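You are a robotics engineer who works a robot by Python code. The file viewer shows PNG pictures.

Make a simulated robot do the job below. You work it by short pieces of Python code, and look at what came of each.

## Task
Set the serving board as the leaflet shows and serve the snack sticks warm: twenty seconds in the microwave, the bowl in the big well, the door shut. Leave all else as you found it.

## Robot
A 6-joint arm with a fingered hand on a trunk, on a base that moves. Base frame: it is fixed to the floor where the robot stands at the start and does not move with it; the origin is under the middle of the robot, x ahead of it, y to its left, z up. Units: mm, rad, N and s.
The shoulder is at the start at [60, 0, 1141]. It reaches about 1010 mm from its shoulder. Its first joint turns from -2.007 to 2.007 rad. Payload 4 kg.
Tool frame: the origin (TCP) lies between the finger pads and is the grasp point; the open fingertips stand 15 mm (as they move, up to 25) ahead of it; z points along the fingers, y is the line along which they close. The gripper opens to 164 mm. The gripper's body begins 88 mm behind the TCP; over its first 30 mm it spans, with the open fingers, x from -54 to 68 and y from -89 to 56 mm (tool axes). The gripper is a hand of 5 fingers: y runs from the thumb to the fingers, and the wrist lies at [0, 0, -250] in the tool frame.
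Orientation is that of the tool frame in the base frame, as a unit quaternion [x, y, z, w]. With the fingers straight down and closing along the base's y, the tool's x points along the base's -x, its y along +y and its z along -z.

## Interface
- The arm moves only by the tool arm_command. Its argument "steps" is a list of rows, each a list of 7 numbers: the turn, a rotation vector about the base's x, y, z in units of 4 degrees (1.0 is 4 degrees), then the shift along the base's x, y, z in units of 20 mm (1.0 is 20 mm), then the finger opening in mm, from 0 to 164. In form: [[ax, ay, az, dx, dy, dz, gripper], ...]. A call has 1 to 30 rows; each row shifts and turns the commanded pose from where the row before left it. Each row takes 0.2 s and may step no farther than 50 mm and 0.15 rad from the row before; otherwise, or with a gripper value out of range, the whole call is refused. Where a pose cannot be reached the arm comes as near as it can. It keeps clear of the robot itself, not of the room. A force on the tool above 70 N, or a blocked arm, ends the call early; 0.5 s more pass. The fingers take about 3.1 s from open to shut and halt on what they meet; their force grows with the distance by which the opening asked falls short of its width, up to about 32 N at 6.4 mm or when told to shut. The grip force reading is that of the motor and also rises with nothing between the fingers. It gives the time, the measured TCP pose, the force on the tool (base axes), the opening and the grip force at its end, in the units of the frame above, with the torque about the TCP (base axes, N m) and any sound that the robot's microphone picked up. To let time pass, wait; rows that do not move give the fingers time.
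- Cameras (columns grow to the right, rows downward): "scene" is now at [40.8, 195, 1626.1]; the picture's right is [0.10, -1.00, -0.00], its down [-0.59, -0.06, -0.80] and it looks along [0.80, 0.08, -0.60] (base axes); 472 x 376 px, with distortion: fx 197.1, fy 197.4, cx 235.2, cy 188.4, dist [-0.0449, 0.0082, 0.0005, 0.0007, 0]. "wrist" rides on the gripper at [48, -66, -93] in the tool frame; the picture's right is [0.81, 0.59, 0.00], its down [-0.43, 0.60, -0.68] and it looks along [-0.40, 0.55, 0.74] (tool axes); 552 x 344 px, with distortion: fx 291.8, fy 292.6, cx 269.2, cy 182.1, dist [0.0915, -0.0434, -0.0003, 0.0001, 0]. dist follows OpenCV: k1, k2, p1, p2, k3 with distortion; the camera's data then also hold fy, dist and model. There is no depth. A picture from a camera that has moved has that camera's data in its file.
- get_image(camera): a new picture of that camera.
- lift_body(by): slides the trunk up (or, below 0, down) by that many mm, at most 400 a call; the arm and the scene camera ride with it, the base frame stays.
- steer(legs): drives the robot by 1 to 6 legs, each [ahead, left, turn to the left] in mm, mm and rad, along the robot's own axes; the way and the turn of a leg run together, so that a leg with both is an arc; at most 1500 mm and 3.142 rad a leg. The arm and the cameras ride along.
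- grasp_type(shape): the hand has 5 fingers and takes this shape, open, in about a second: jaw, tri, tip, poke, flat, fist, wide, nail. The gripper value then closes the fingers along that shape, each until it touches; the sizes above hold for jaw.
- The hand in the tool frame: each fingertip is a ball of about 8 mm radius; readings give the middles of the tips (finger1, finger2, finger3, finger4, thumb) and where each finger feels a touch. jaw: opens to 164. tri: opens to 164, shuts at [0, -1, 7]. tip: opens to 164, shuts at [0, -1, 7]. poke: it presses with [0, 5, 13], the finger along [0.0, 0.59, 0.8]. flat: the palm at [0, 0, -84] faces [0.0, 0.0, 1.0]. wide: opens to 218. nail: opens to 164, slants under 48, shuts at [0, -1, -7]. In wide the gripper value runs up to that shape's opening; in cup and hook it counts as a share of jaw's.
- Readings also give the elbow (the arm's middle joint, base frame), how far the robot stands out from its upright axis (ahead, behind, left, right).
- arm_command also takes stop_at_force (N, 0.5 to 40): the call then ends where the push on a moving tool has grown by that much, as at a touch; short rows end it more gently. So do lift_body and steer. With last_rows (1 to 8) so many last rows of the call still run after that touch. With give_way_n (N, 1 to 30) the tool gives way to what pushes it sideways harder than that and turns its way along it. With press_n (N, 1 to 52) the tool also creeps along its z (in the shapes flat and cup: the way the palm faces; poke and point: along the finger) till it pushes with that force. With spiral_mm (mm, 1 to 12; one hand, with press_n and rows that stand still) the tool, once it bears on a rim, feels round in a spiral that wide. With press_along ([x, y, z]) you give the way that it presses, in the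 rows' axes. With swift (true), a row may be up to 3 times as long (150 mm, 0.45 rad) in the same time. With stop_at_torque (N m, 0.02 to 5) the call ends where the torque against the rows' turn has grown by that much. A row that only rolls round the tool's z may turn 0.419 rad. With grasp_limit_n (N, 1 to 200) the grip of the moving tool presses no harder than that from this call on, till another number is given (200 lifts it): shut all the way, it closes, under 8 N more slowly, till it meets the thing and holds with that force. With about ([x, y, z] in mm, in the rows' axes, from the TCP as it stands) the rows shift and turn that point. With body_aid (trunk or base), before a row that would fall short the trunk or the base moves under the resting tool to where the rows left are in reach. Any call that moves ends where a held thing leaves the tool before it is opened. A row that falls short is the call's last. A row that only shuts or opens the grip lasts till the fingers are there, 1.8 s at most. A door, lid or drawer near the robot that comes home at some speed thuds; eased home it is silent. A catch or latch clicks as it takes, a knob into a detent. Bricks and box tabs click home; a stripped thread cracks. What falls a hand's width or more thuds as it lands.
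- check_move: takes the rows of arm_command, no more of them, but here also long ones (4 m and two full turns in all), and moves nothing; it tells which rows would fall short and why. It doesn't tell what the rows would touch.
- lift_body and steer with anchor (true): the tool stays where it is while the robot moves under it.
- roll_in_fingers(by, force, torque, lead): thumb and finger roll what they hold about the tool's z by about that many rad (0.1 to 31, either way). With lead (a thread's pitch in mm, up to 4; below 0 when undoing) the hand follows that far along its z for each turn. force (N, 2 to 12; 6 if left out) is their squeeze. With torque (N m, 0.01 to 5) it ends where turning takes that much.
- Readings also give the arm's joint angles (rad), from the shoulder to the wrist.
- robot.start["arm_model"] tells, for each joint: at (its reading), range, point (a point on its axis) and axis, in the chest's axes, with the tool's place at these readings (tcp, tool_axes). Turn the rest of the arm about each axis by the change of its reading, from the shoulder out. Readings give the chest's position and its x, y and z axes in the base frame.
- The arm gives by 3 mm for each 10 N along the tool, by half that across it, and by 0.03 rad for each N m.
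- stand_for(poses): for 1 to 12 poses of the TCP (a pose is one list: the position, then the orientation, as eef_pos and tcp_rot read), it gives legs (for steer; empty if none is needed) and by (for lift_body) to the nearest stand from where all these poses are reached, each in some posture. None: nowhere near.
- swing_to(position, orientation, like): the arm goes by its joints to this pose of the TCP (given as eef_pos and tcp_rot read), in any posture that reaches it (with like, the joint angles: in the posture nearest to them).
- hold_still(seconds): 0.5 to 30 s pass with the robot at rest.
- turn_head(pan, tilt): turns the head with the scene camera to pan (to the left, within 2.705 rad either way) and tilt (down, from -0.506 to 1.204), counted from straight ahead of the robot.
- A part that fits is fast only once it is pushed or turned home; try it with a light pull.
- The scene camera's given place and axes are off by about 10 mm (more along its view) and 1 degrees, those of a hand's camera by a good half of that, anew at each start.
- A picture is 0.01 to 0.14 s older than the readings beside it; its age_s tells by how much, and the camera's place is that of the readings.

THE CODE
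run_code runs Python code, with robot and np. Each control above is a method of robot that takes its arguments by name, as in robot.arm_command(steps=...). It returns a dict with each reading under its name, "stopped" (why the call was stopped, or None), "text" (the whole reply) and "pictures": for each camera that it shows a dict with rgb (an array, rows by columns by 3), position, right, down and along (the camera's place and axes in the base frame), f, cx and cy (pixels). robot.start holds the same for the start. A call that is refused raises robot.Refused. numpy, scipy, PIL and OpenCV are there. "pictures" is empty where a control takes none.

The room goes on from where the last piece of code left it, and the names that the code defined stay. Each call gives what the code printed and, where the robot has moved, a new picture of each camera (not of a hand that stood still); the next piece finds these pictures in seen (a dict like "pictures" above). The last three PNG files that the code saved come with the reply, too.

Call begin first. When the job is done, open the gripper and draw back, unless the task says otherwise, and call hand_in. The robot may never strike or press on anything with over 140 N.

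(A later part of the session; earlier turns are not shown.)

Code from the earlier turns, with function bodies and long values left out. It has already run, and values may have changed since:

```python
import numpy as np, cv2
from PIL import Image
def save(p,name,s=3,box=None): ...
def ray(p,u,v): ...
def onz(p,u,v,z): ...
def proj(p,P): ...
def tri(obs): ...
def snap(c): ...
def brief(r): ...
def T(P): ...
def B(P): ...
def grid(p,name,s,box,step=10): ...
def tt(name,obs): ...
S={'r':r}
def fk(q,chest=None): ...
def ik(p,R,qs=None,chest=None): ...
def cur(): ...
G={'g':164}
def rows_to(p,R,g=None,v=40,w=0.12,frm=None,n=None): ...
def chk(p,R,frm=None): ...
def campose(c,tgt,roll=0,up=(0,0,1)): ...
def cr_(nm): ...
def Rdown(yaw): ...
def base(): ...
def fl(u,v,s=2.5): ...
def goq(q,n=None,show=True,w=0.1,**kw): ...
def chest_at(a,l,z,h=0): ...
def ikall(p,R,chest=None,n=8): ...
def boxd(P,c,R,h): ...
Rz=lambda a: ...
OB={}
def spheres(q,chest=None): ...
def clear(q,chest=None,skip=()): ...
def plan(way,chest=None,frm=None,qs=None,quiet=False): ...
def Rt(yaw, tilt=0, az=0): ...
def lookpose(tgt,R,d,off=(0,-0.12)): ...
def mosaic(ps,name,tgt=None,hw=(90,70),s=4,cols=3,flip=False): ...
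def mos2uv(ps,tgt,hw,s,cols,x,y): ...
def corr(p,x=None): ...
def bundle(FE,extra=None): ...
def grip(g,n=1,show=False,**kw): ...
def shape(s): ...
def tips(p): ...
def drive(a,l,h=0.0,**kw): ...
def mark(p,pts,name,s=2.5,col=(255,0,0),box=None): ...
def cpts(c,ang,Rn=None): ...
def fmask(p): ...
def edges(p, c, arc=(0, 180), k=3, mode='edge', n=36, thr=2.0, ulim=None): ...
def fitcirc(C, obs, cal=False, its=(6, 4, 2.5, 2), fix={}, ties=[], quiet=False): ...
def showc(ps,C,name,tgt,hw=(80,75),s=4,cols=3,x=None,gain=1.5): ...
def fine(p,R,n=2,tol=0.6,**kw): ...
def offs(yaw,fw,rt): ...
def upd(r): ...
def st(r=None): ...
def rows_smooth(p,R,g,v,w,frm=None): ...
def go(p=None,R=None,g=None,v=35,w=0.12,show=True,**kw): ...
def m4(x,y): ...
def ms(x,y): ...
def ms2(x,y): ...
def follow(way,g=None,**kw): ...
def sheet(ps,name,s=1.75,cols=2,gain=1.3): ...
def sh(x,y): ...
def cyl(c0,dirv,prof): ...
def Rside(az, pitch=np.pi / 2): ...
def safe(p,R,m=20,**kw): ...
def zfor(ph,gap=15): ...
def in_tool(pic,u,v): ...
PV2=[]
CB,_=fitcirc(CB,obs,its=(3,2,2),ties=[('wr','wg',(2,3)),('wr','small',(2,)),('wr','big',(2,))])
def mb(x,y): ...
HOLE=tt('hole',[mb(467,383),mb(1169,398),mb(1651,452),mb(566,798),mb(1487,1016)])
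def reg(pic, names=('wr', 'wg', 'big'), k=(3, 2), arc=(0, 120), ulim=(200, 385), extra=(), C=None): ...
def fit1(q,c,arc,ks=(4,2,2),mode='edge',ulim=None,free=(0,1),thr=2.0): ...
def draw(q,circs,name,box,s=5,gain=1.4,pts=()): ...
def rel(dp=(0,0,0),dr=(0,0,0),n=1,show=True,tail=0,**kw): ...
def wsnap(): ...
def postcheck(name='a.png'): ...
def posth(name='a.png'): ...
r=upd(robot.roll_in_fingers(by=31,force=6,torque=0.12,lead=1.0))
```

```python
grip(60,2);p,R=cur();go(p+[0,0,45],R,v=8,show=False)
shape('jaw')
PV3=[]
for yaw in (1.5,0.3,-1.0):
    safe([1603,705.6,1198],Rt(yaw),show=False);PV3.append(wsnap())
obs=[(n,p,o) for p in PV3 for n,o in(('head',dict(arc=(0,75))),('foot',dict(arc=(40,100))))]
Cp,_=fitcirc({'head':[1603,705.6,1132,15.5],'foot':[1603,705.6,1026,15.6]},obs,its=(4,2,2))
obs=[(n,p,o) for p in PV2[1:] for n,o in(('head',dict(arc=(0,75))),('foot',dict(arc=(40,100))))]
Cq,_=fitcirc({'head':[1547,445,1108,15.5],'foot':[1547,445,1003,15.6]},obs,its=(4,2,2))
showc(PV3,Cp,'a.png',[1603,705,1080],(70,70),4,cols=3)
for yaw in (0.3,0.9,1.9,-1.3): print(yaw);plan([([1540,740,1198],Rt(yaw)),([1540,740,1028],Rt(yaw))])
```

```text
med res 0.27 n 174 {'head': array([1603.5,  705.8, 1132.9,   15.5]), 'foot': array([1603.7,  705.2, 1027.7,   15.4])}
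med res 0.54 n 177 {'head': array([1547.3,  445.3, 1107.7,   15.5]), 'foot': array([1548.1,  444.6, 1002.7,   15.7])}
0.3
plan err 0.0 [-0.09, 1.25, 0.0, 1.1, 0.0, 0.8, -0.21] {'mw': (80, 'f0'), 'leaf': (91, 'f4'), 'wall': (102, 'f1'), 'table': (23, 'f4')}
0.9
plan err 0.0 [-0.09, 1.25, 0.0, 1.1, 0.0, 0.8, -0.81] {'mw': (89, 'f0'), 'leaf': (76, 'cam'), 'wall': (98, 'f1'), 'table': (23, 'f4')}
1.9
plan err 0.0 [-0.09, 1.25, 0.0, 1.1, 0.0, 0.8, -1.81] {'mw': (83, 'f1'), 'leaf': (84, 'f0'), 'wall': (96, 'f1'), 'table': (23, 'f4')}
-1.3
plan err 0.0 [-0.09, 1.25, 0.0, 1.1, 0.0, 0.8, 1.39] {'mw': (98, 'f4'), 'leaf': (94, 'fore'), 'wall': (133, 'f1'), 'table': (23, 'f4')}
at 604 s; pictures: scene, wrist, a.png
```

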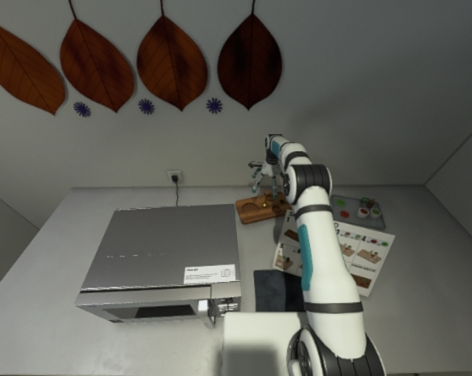

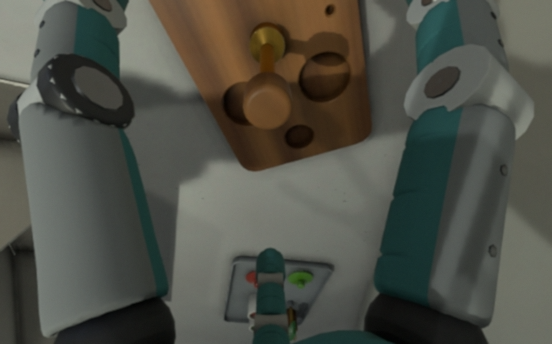

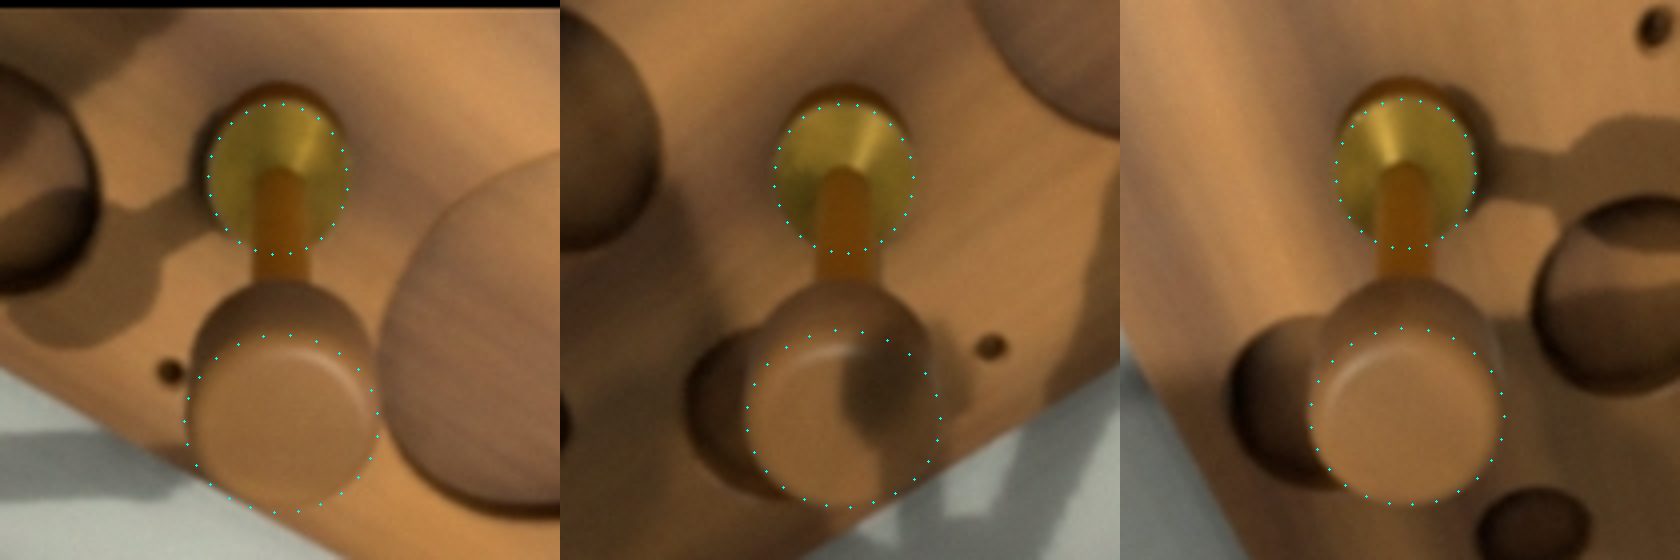

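```python
safe([1580,580,1198],Rt(0.3),show=False)
shape('tip');grip(16,2);grip(16,2)
safe([1584,584,1198],Rt(1.43),show=False)
safe([1584,584,1050],Rt(1.43),v=15);
r=rel([0,0,-35],n=14,stop_at_force=2.5);a=wsnap();print(a['tp'],r['fingertips'])
rel([0,0,8],n=2,show=False)
r=rel([0,0,-14],n=7,stop_at_force=2.5);b=wsnap();print(b['tp'])
rel([0,0,30],n=3,show=False)
sheet([b],'a.png',3,1)
```

```text
t=618.7 p=[1583.7  583.  1048.3] z=[-0.002, -0.0, -1.0] y=[0.143, 0.99, -0.0] F=[ 0.8  0.1 -0.1] M=[0.05, -0.04, -0.01] gap=16.7 gf=0.0 q=[0.138, 1.361, 0.0, 0.799, 0.002, 0.981, -1.566]
   !! 621.2 stopped in row 10: the force on the tool changed by as much as was asked; the commanded pose now lies on the row's line, as far along as the tool got
t=621.2 p=[1584.3  582.2 1029.5] z=[-0.002, -0.0, -1.0] y=[0.141, 0.99, -0.0] F=[0.2 0.6 1.1] M=[0.05, 0.06, -0.02] gap=17.5 gf=0.0 q=[0.138, 1.41, 0.0, 0.752, 0.002, 0.977, -1.567]
   >> touch: [-, [9.6, 11.0, 16.4], -, -, -]
[1585.1  582.8 1029.6] [[111.0, -36.7, -8.7], [8.8, 12.3, 5.3], [-9.5, 13.6, 6.3], [-108.5, -35.1, -7.4], [-0.6, -15.8, 6.0]]
   !! 623.7 stopped in row 6: the force on the tool changed by as much as was asked; the commanded pose now lies on the row's line, as far along as the tool got
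t=623.7 p=[1584.8  583.1 1029.4] z=[-0.002, -0.0, -1.0] y=[0.143, 0.99, -0.0] F=[-0.7  0.2  1.4] M=[-0.01, 0.03, -0.02] gap=17.6 gf=0.0 q=[0.136, 1.415, 0.0, 0.745, 0.002, 0.981, -1.566]
   >> touch: [-, [8.2, 11.5, 15.5], -, -, [-1.5, -17.7, 14.9]]
[1585.8  584.2 1029.5]
at 625 s; pictures: scene, wrist, a.png
```

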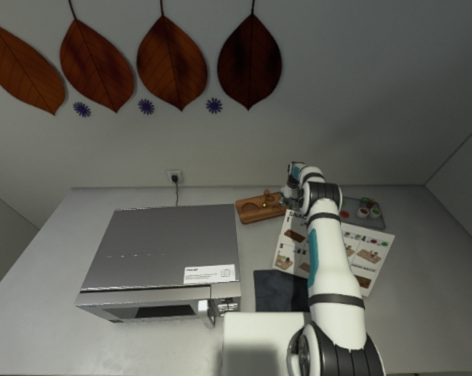

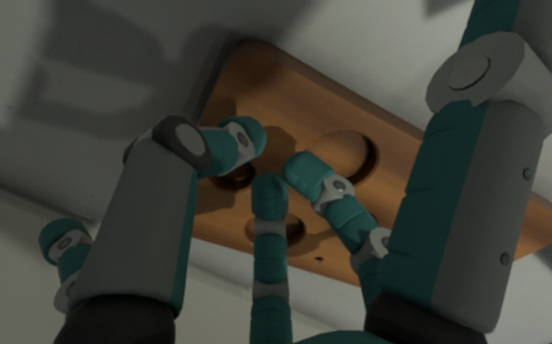

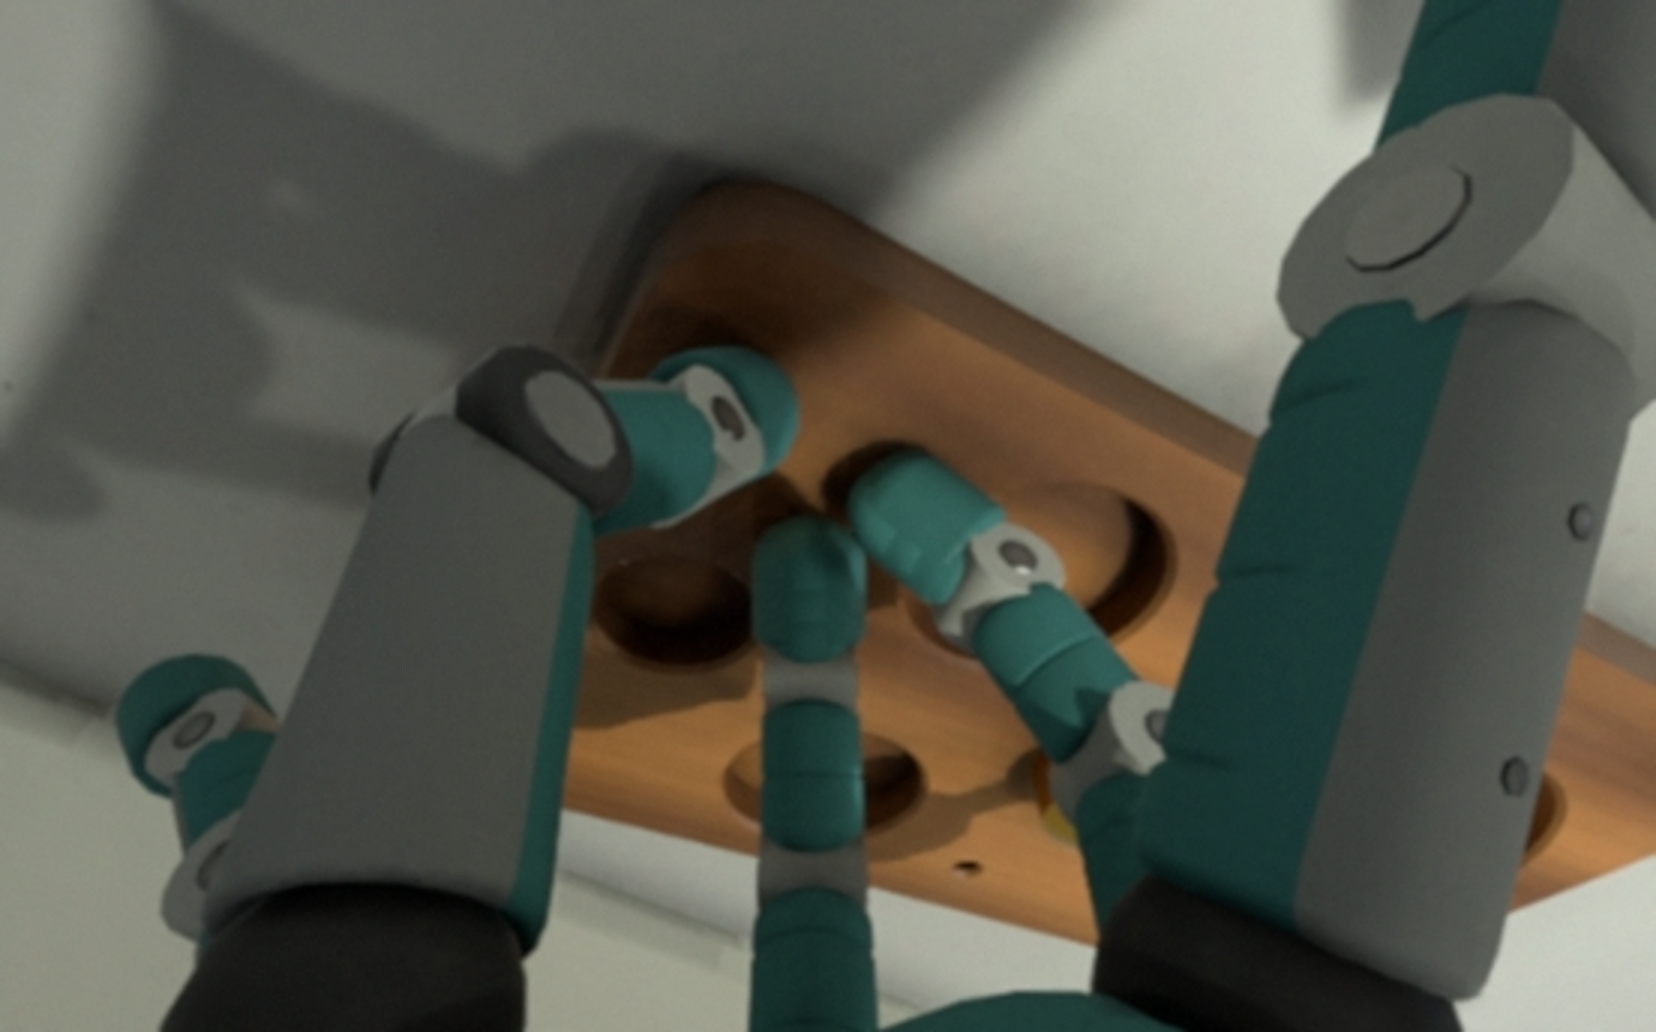

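```python
safe([1584,584,1200],Rt(1.43),show=False)
safe([1603.5,705.7,1200],Rt(1.2),show=False,g=50);grip(50,2)
fine([1603.5,705.7,1131],Rt(1.2),v=10,stop_at_force=4)
grip(0,3,grasp_limit_n=6);r=grip(0,3,show=True,grasp_limit_n=28)
w0=wsnap()
def tq(n=5):
    v=[]
    for i in range(n): r=grip(G['g'],1);v.append(np.r_[T(r['wrist_force']),T(r['ft_torque'])])
    return np.mean(v,0)
def yawnow(): R=cur()[1];return round(float(np.arctan2(R[1,1],R[0,1])),3)
print(yawnow(),np.round(tq(),3).tolist())
for i in range(8):
    r=rel(dr=[0,0,-0.05],n=2,show=False,stop_at_torque=0.2);m=tq();print(yawnow(),np.round(m,3).tolist())
    if r['stopped'] or abs(m[5])>0.2:break
w1=wsnap()
ims=[draw(corr(q),[*CB.values(),[*HOLE,3]],None,(100,0,420,230),3) for q in (w0,w1)]
Image.fromarray(np.hstack(ims)).save('a.png')
```

```text
t=634.3 p=[1604.   705.  1131.4] z=[0.0, 0.002, -1.0] y=[0.36, 0.933, 0.002] F=[ 0.5 -0.2 -0.5] M=[-0.02, -0.01, -0.04] gap=51.0 gf=0.0 q=[-0.031, 1.239, 0.0, 0.812, 0.005, 1.087, -1.173]
t=638.2 p=[1603.6  705.2 1130.1] z=[0.002, 0.002, -1.0] y=[0.36, 0.933, 0.003] F=[ 0.4 -1.4 -0.2] M=[-0.01, -0.04, 0.05] gap=26.2 gf=28.3 q=[-0.031, 1.234, 0.0, 0.822, 0.003, 1.08, -1.175]
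   >> mean force: [-0.4, -1.16, 0.06]
   >> touch: [-, [9.8, 12.8, 5.1], [-8.4, 12.3, 7.1], -, [0.0, -16.3, 5.9]]
1.202 [1.438, -2.865, 0.14, -0.021, -0.027, 0.062]
1.154 [-1.117, 0.37, -2.0, 0.019, 0.014, 0.138]
1.104 [2.202, -0.228, -0.14, 0.007, -0.036, 0.178]
1.055 [1.734, -2.189, -0.28, -0.034, -0.012, 0.202]
at 648 s; pictures: scene, wrist, a.png
```

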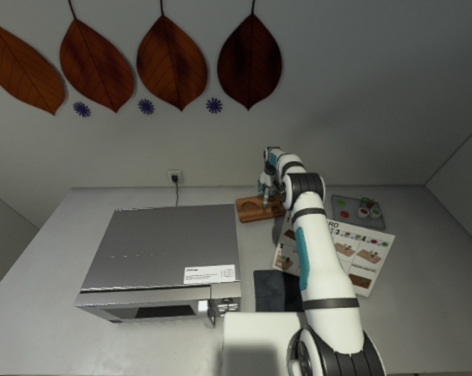

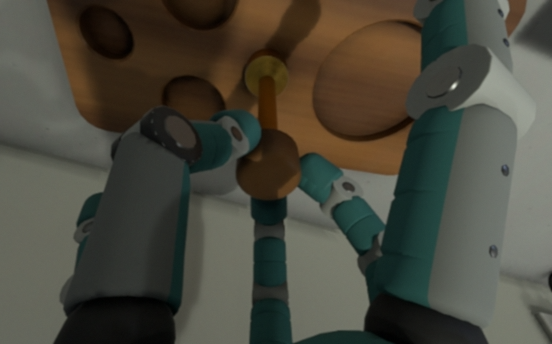

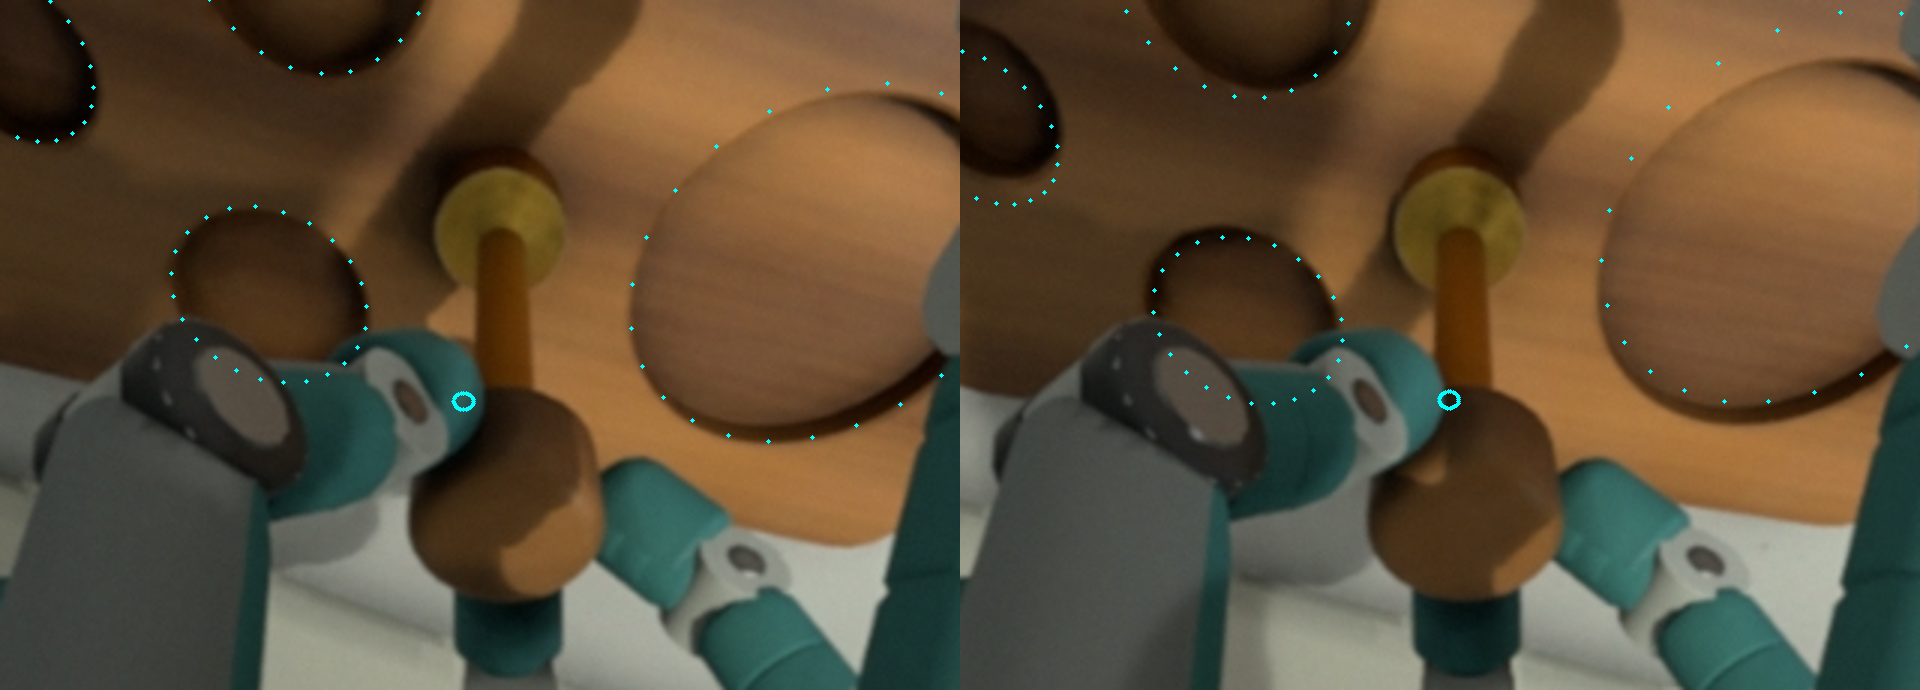

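```python
rel(dr=[0,0,0.03],n=1,show=False)
r=rel([0,0,4],n=8,stop_at_force=2.5,show=True)
grip(0,2,grasp_limit_n=5)
for g in (36,46,60): grip(g,2)
p,R=cur();go(p+[0,0,60],R,v=10,show=False)
shape('jaw');BV3=[]
for p,yaw in (([1590,640,1175],1.0),([1590,670,1175],0.3),([1600,700,1175],-0.7),([1600,690,1175],-1.6),([1590,720,1175],0.6),([1600,650,1175],1.9)):
    safe(p,Rt(yaw),show=False);BV3.append(wsnap())
st()
def rotb(C,ang,c=np.array([1603.5,705.6])):
    return {k:np.r_[c+Rz(ang)[:2,:2]@(np.array(v[:2])-c),v[2:]] for k,v in C.items()}
C0=rotb(CB,-0.08)
showc(BV3,C0,'b.png',[1615,690,1011],(110,100),3,cols=3)
```

```text
!! 650.0 stopped in row 5: the force on the tool changed by as much as was asked; the commanded pose now lies on the row's line, as far along as the tool got
t=650.0 p=[1603.6  706.5 1131. ] z=[0.004, -0.0, -1.0] y=[0.469, 0.883, 0.002] F=[ 0.5 -1.   0.1] M=[-0.05, -0.01, 0.09] gap=25.8 gf=28.1 q=[-0.033, 1.239, 0.0, 0.812, 0.002, 1.086, -1.051]
   >> touch: [-, [7.9, 12.9, 6.2], [-10.6, 12.4, 7.6], -, [0.5, -16.6, 6.2]]
t=675.1 p=[1599.2  649.1 1173.7] z=[0.001, 0.004, -1.0] y=[-0.326, 0.945, 0.004] F=[-0.3  0.  -0.4] M=[-0.02, 0.03, 0.01] gap=163.9 gf=0.0 q=[0.045, 1.152, 0.0, 0.864, 0.005, 1.124, -1.95]
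at 675 s; pictures: scene, wrist, b.png
```

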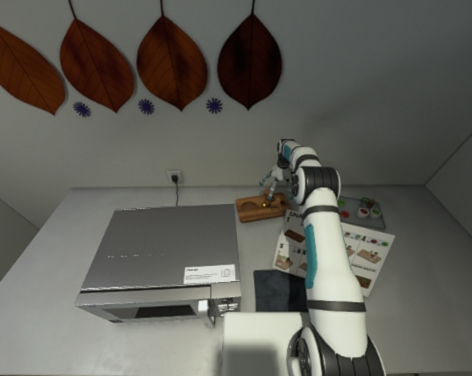

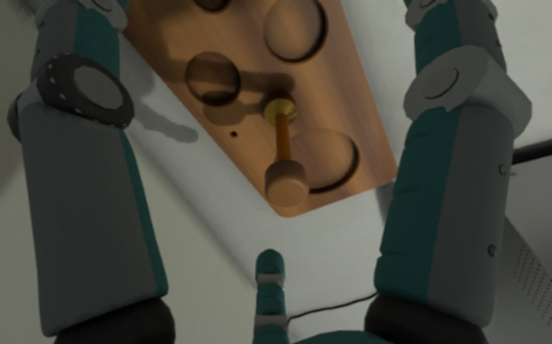

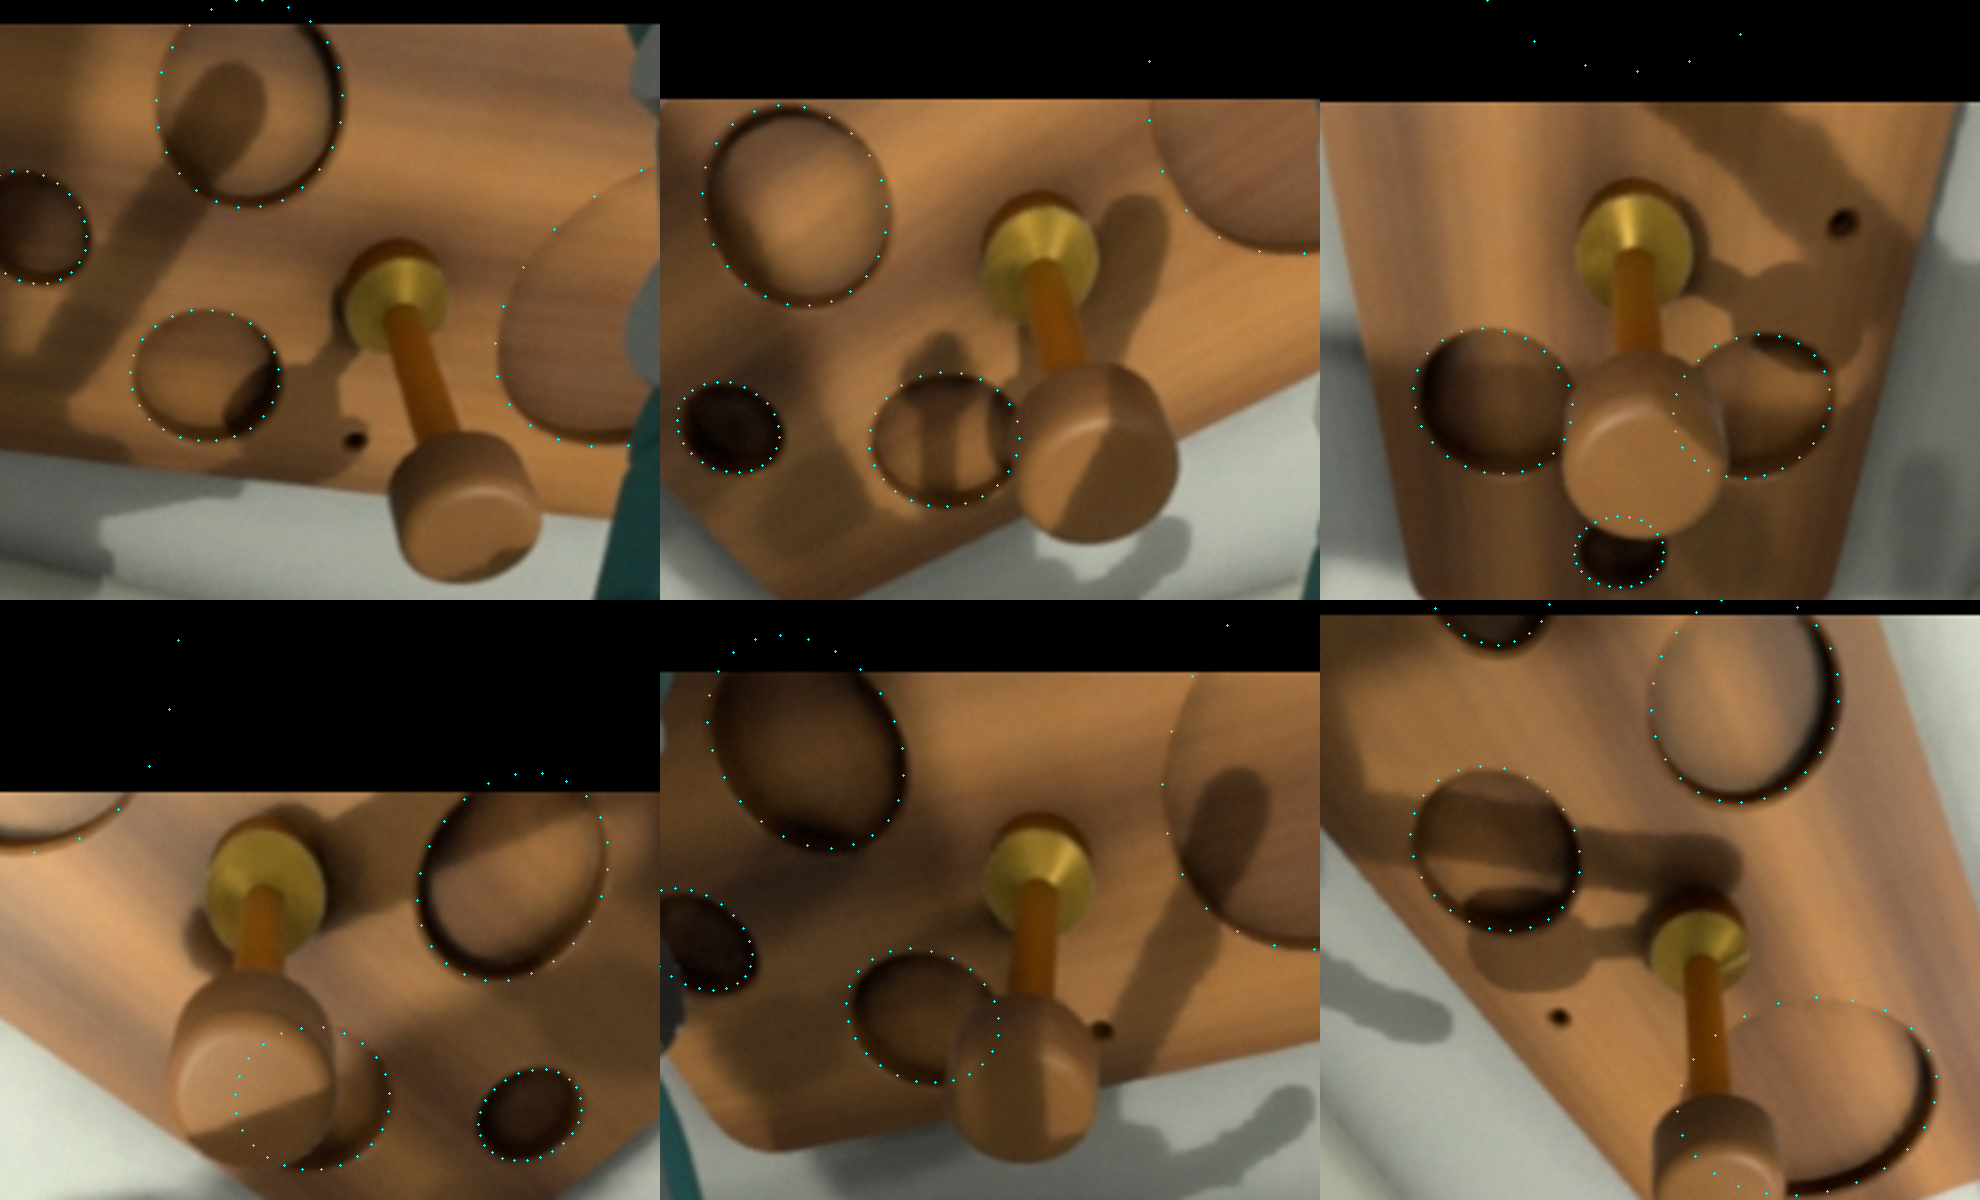

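```python
obs=[(n,p,dict(arc=(0,110),ulim=(140,385))) for i,p in enumerate(BV3) for n in C0 if not(n=='wg' and i in(2,3,4))]
CB,_=fitcirc(C0,obs,its=(3,2,2),ties=[('wr','wg',(2,3)),('wr','small',(2,)),('wr','big',(2,))])
Q=[corr(p) for p in BV3]
HOLE=tt('hole',[mb(355,440),mb(1843,223),mb(1101,1030),mb(1559,1018)])
POSTC=np.array([1603.5,705.7])
def fpt(pic,u,v,ang,off):
    o,dd=in_tool(pic,u,v);e=np.array([np.cos(ang),np.sin(ang),0]);n=np.array([-e[1],e[0],0]);n*=np.sign(o@n)
    t=(off-o@n)/(dd@n);X=o+dd*t;return round(float(X@e),1),round(float(X[2]),1)
print('gap27 f2 DIP,PIP',fpt(w1,347,187,np.radians(54),8),fpt(w1,381,243,np.radians(54),9),'thumb',fpt(w1,236,132,-np.pi/2,8),fpt(w1,178,130,-np.pi/2,10),fpt(w1,118,325,-np.pi/2,0))
print('gap52',fpt(w1,371,193,np.radians(54),8),'thumb',fpt(w1,213,109,-np.pi/2,8),fpt(w1,146,106,-np.pi/2,10),fpt(w1,110,330,-np.pi/2,0))
print('idle f1 PIP',fpt(w1,478,71,np.radians(-18),10),fpt(w1,447,78,np.radians(-18),10),'base',fpt(w1,425,325,np.radians(-18),0))
save(seen['scene'],'a.png',8,(220,110,340,230))
```

```text
med res 0.32 n 693 {'wr': array([1573.5,  644.1, 1010.6,   26.1]), 'wg': array([1657. ,  662.6, 1010.6,   26.2]), 'small': array([1628.2,  594.8, 1010.6,   17.2]), 'big': array([1583.4,  793.7, 1010.6,   51. ])}
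hole [1661.5  723.3 1011.1] [1.0, 1.0, 0.3, 0.6]
gap27 f2 DIP,PIP (37.4, -4.5) (45.1, -35.0) thumb (31.8, -8.5) (54.8, -36.8) (47.0, -82.0)
gap52 (50.2, -4.6) thumb (44.3, -9.1) (64.4, -38.2) (48.1, -83.1)
idle f1 PIP (80.4, -49.1) (76.4, -44.8) base (48.1, -82.7)
at 675 s; pictures: a.png
```

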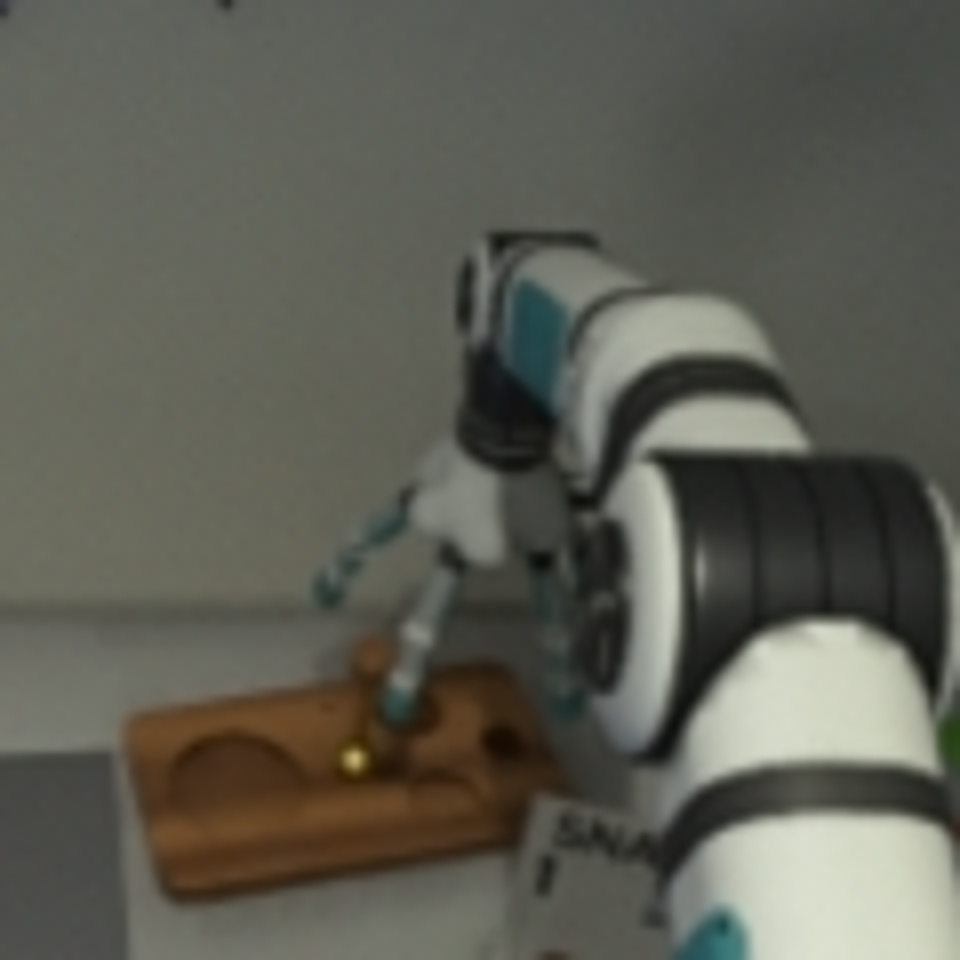

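```python
OB['post']=(np.array([1603.5,705.7,1075.]),np.eye(3),np.array([14,14,61.]))
OB['parts']=(np.array([1585,105,1030.]),np.eye(3),np.array([62,55,45.]))
def travel():
    p,R=cur();(a0,l0),h0=base()
    if p[2]<1200: safe([p[0],p[1],1200],R,m=5,v=15,show=False)
    p,R=cur();safe([min(p[0],1560),p[1],1330],R,m=5,v=20,show=False)
travel()
drive(800,170);drive(816,130)
TV2=[]
for p,yaw in (([1540,130,1200],0.6),([1560,110,1130],0.6),([1560,190,1120],0.3),([1560,170,1130],-0.7),([1550,60,1130],1.6),([1590,140,1140],2.5),([1590,140,1140],-1.7)):
    if yaw==-1.7: safe(p,Rt(0.4),show=False)
    safe(p,Rt(yaw),show=False);TV2.append(wsnap())
st()
sheet(TV2[:4],'a.png',gain=1.8);sheet(TV2[3:],'b.png',gain=1.8)
```

```text
base (array([802.7, 178. ]), 0.011) None 3.1
base (array([813.9, 127.5]), -0.003) None 1.5
t=709.3 p=[1590.5  138.6 1140.1] z=[-0.001, -0.01, -1.0] y=[-0.125, -0.992, 0.01] F=[-0.6  0.1  0.3] M=[-0.05, -0.01, -0.05] gap=163.9 gf=0.1 q=[-0.019, 1.176, 0.0, 0.906, -0.009, 1.058, 1.717]
at 709 s; pictures: scene, wrist, a.png, b.png
```

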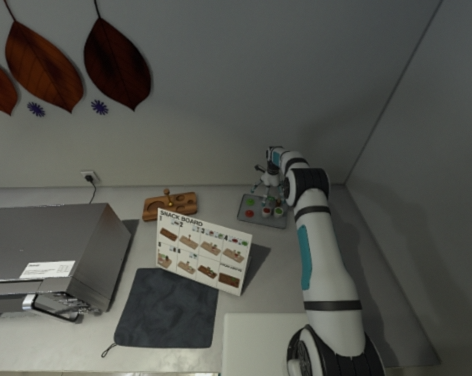

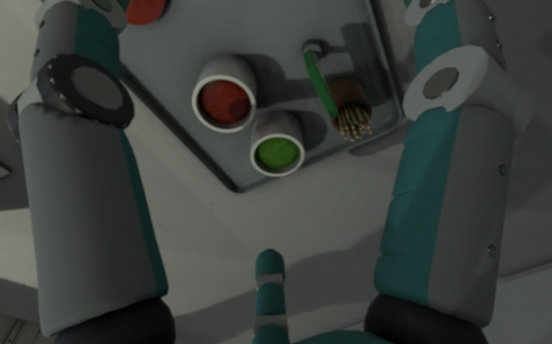

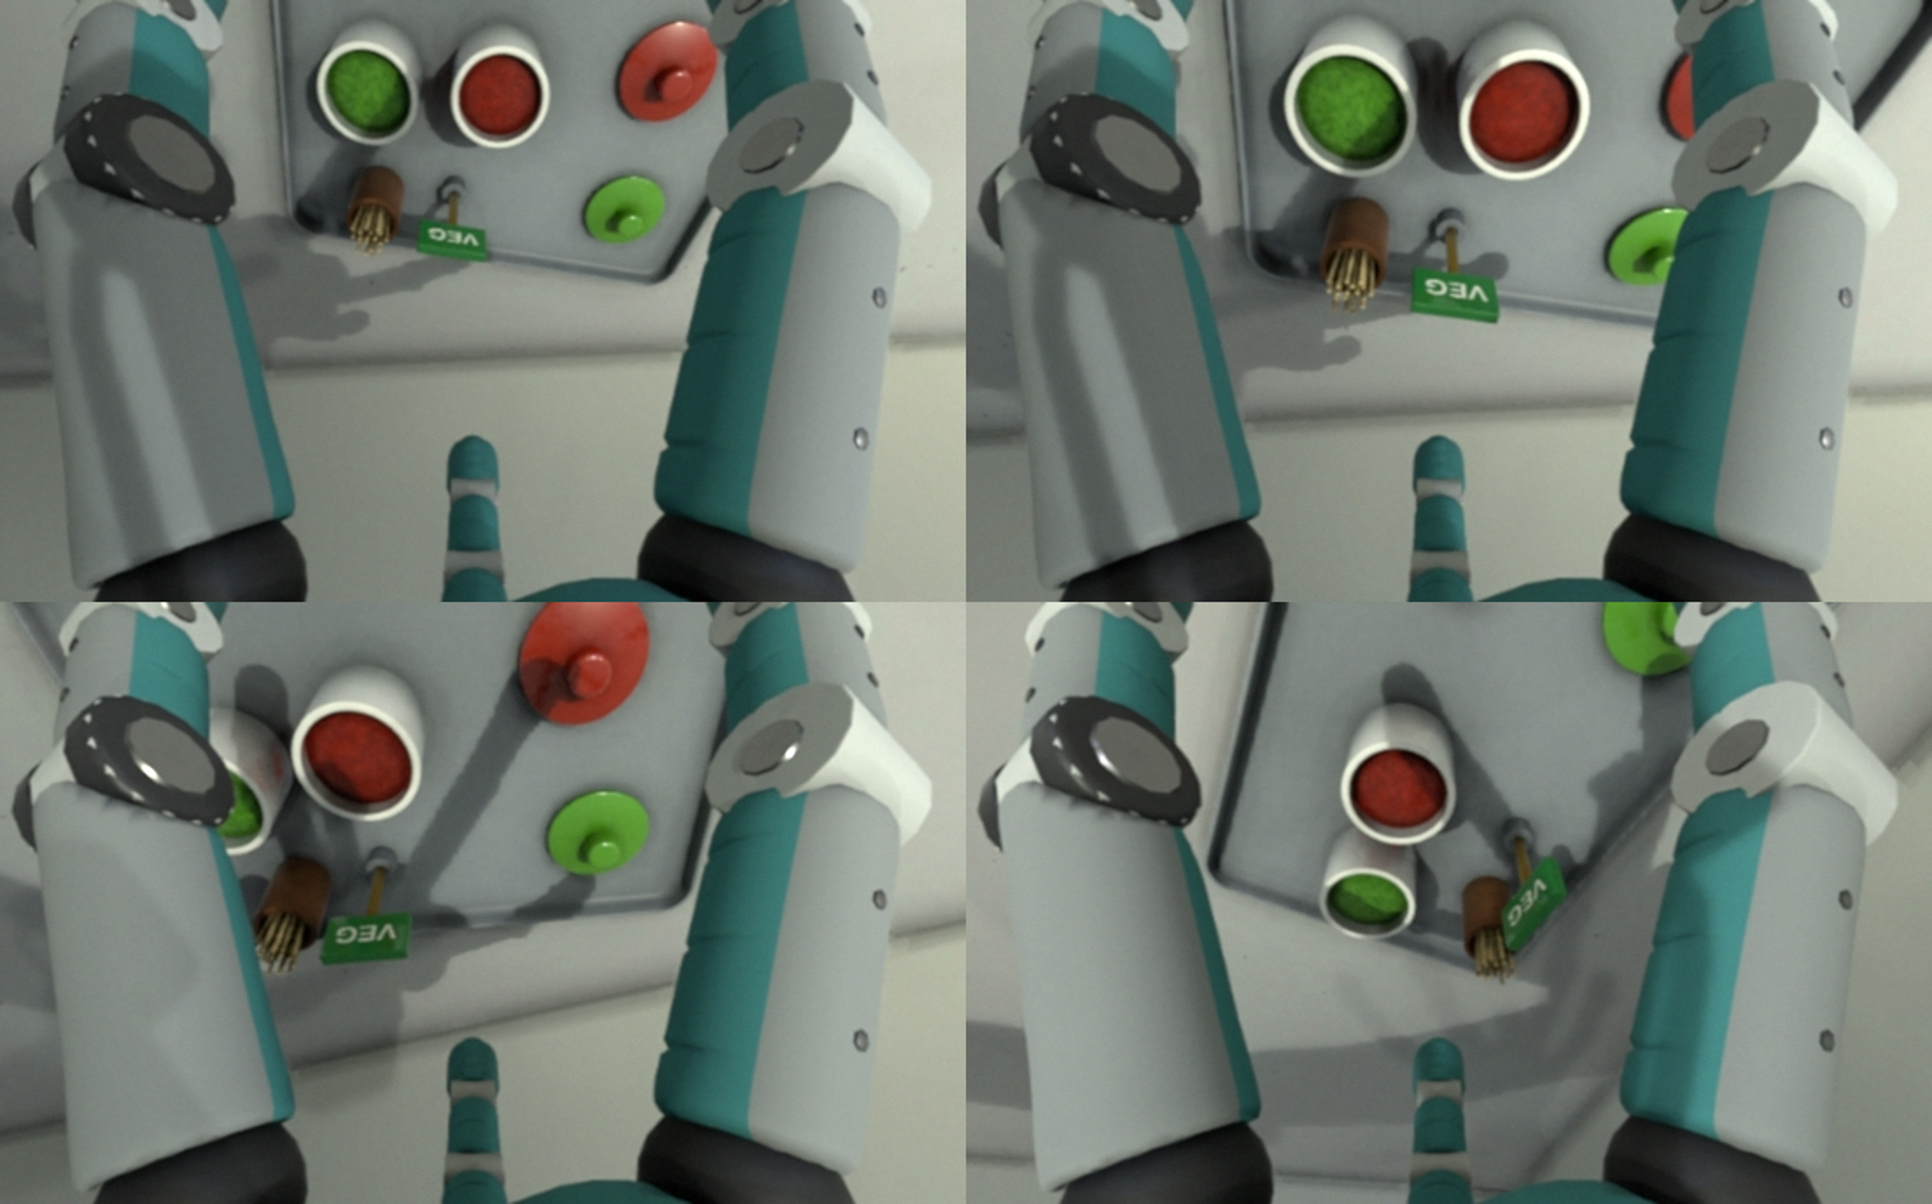

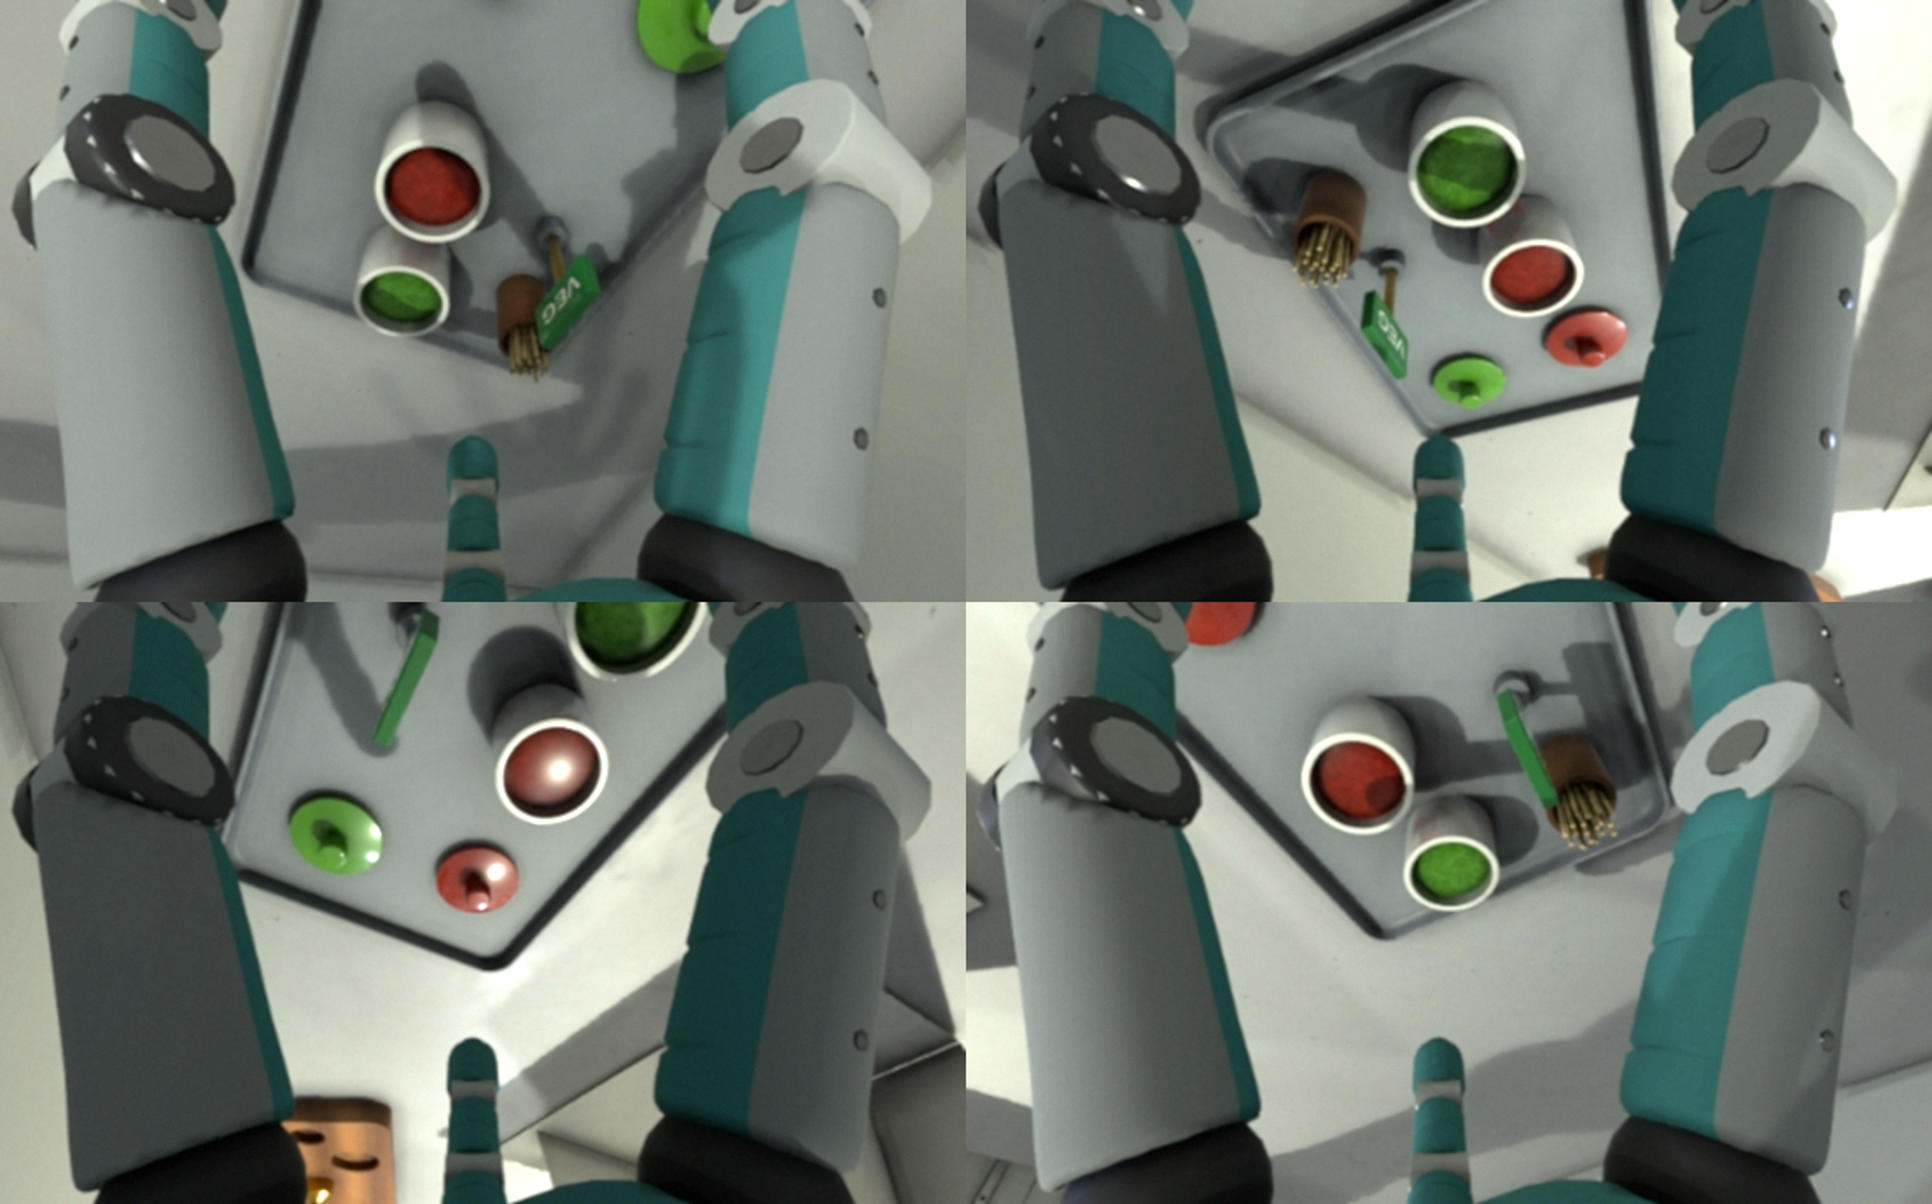

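```python
def s1(x,y): S['sheet']=(TV2[:4],1.75,2);return sh(x,y)
def s2(x,y): S['sheet']=(TV2[3:],1.75,2);return sh(x,y)
rk=tt('rknob',[s1(678,83),s1(591,677),s2(1591,359),s2(478,897)])
gk=tt('gknob',[s1(628,222),s1(602,855),s2(1469,400),s2(334,855)])
fs=tt('flag stand top',[s1(453,192),s1(1451,229),s1(380,864),s1(1520,836),s2(1392,266)])
f1_=tt('flag top R(+l)',[s1(487,259),s1(1498,319),s1(409,957),s1(1564,893),s2(1403,375),s2(382,743),s2(1504,692)])
f2_=tt('flag top L',[s1(418,251),s1(1412,309),s1(321,960),s1(1511,949),s2(1366,321),s2(428,632),s2(1548,803)])
f3_=tt('flag bottom corner',[s1(484,227),s1(1496,276),s1(411,913),s1(1553,857)])
tt('picks top',[s1(369,240),s1(1352,295),s1(279,956),s1(1496,968),s2(1323,268),s2(1588,828)])
C={'gc':[1544.5,80,1035,23.5],'rc':[1548.5,147,1035,23.5]}
obs=[(n,p,dict(arc=(0,180),mode='ridge',ulim=(145,385),thr=10)) for p in TV2 for n in C]
CT,_=fitcirc(C,obs,its=(4,2,2),ties=[('gc','rc',(2,3))])
C={'rl':[*rk[:2],998,25],'gl':[*gk[:2],998,25],'rk':[*rk,7],'gk':[*gk,7],'hold':[1608,68,1035,15]}
obs=[(n,TV2[i],dict(arc=(60,180),ulim=(145,395))) for n,ii in(('rl',(0,2,4,5)),('gl',(0,2,4,5))) for i in ii]+[('hold',TV2[i],dict(arc=(80,180))) for i in(0,1,2,4,6)]
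obs+=[(n,TV2[i],dict(arc=(0,180))) for n in('rk','gk') for i in(0,2,5)]
CL,_=fitcirc(C,obs,its=(4,2,1.5),ties=[('rl','gl',(2,3)),('rl','rk',(0,1)),('gl','gk',(0,1)),('rk','gk',(2,3))])
ims=[draw(corr(TV2[i]),[*CT.values(),*CL.values()],None,(150,0,420,220),3.5,1.8) for i in (1,2,4,6)]
Image.fromarray(np.vstack([np.hstack(ims[:2]),np.hstack(ims[2:])])).save('a.png')
```

```text
rknob [1553.4  242.5 1012.9] [0.7, 1.5, 1.8, 1.5]
gknob [1639.2  233.4 1014.4] [0.4, 1.2, 1.2, 0.7]
flag stand top [1620.2  118.3  999.9] [1.1, 1.0, 1.3, 1.6, 2.2]
flag top R(+l) [1626.1  138.8 1065.4] [1.0, 1.1, 1.8, 3.0, 3.6, 2.5, 5.4]
flag top L [1616.1   98.8 1066.9] [2.6, 1.2, 0.7, 1.0, 3.6, 0.9, 0.5]
flag bottom corner [1623.5  138.  1040.9] [1.6, 1.9, 0.5, 3.0]
picks top [1618.4   70.5 1054.6] [1.3, 0.8, 1.8, 1.2, 2.8, 1.4]
med res 0.36 n 850 {'gc': array([1546. ,   78.8, 1033.8,   23.5]), 'rc': array([1549.8,  146.2, 1033.6,   23.5])}
med res 0.38 n 931 {'rl': array([1553.8,  241.9,  997.4,   25.7]), 'gl': array([1640.9,  234.5,  997.4,   25.7]), 'rk': array([1553.8,  241.9, 1015.2,    7.6]), 'gk': array([1640.8,  234.5, 1015.1,    7.7]), 'hold': array([1608.9,   69.9, 1038.8,   14.8])}
at 709 s; pictures: a.png
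```

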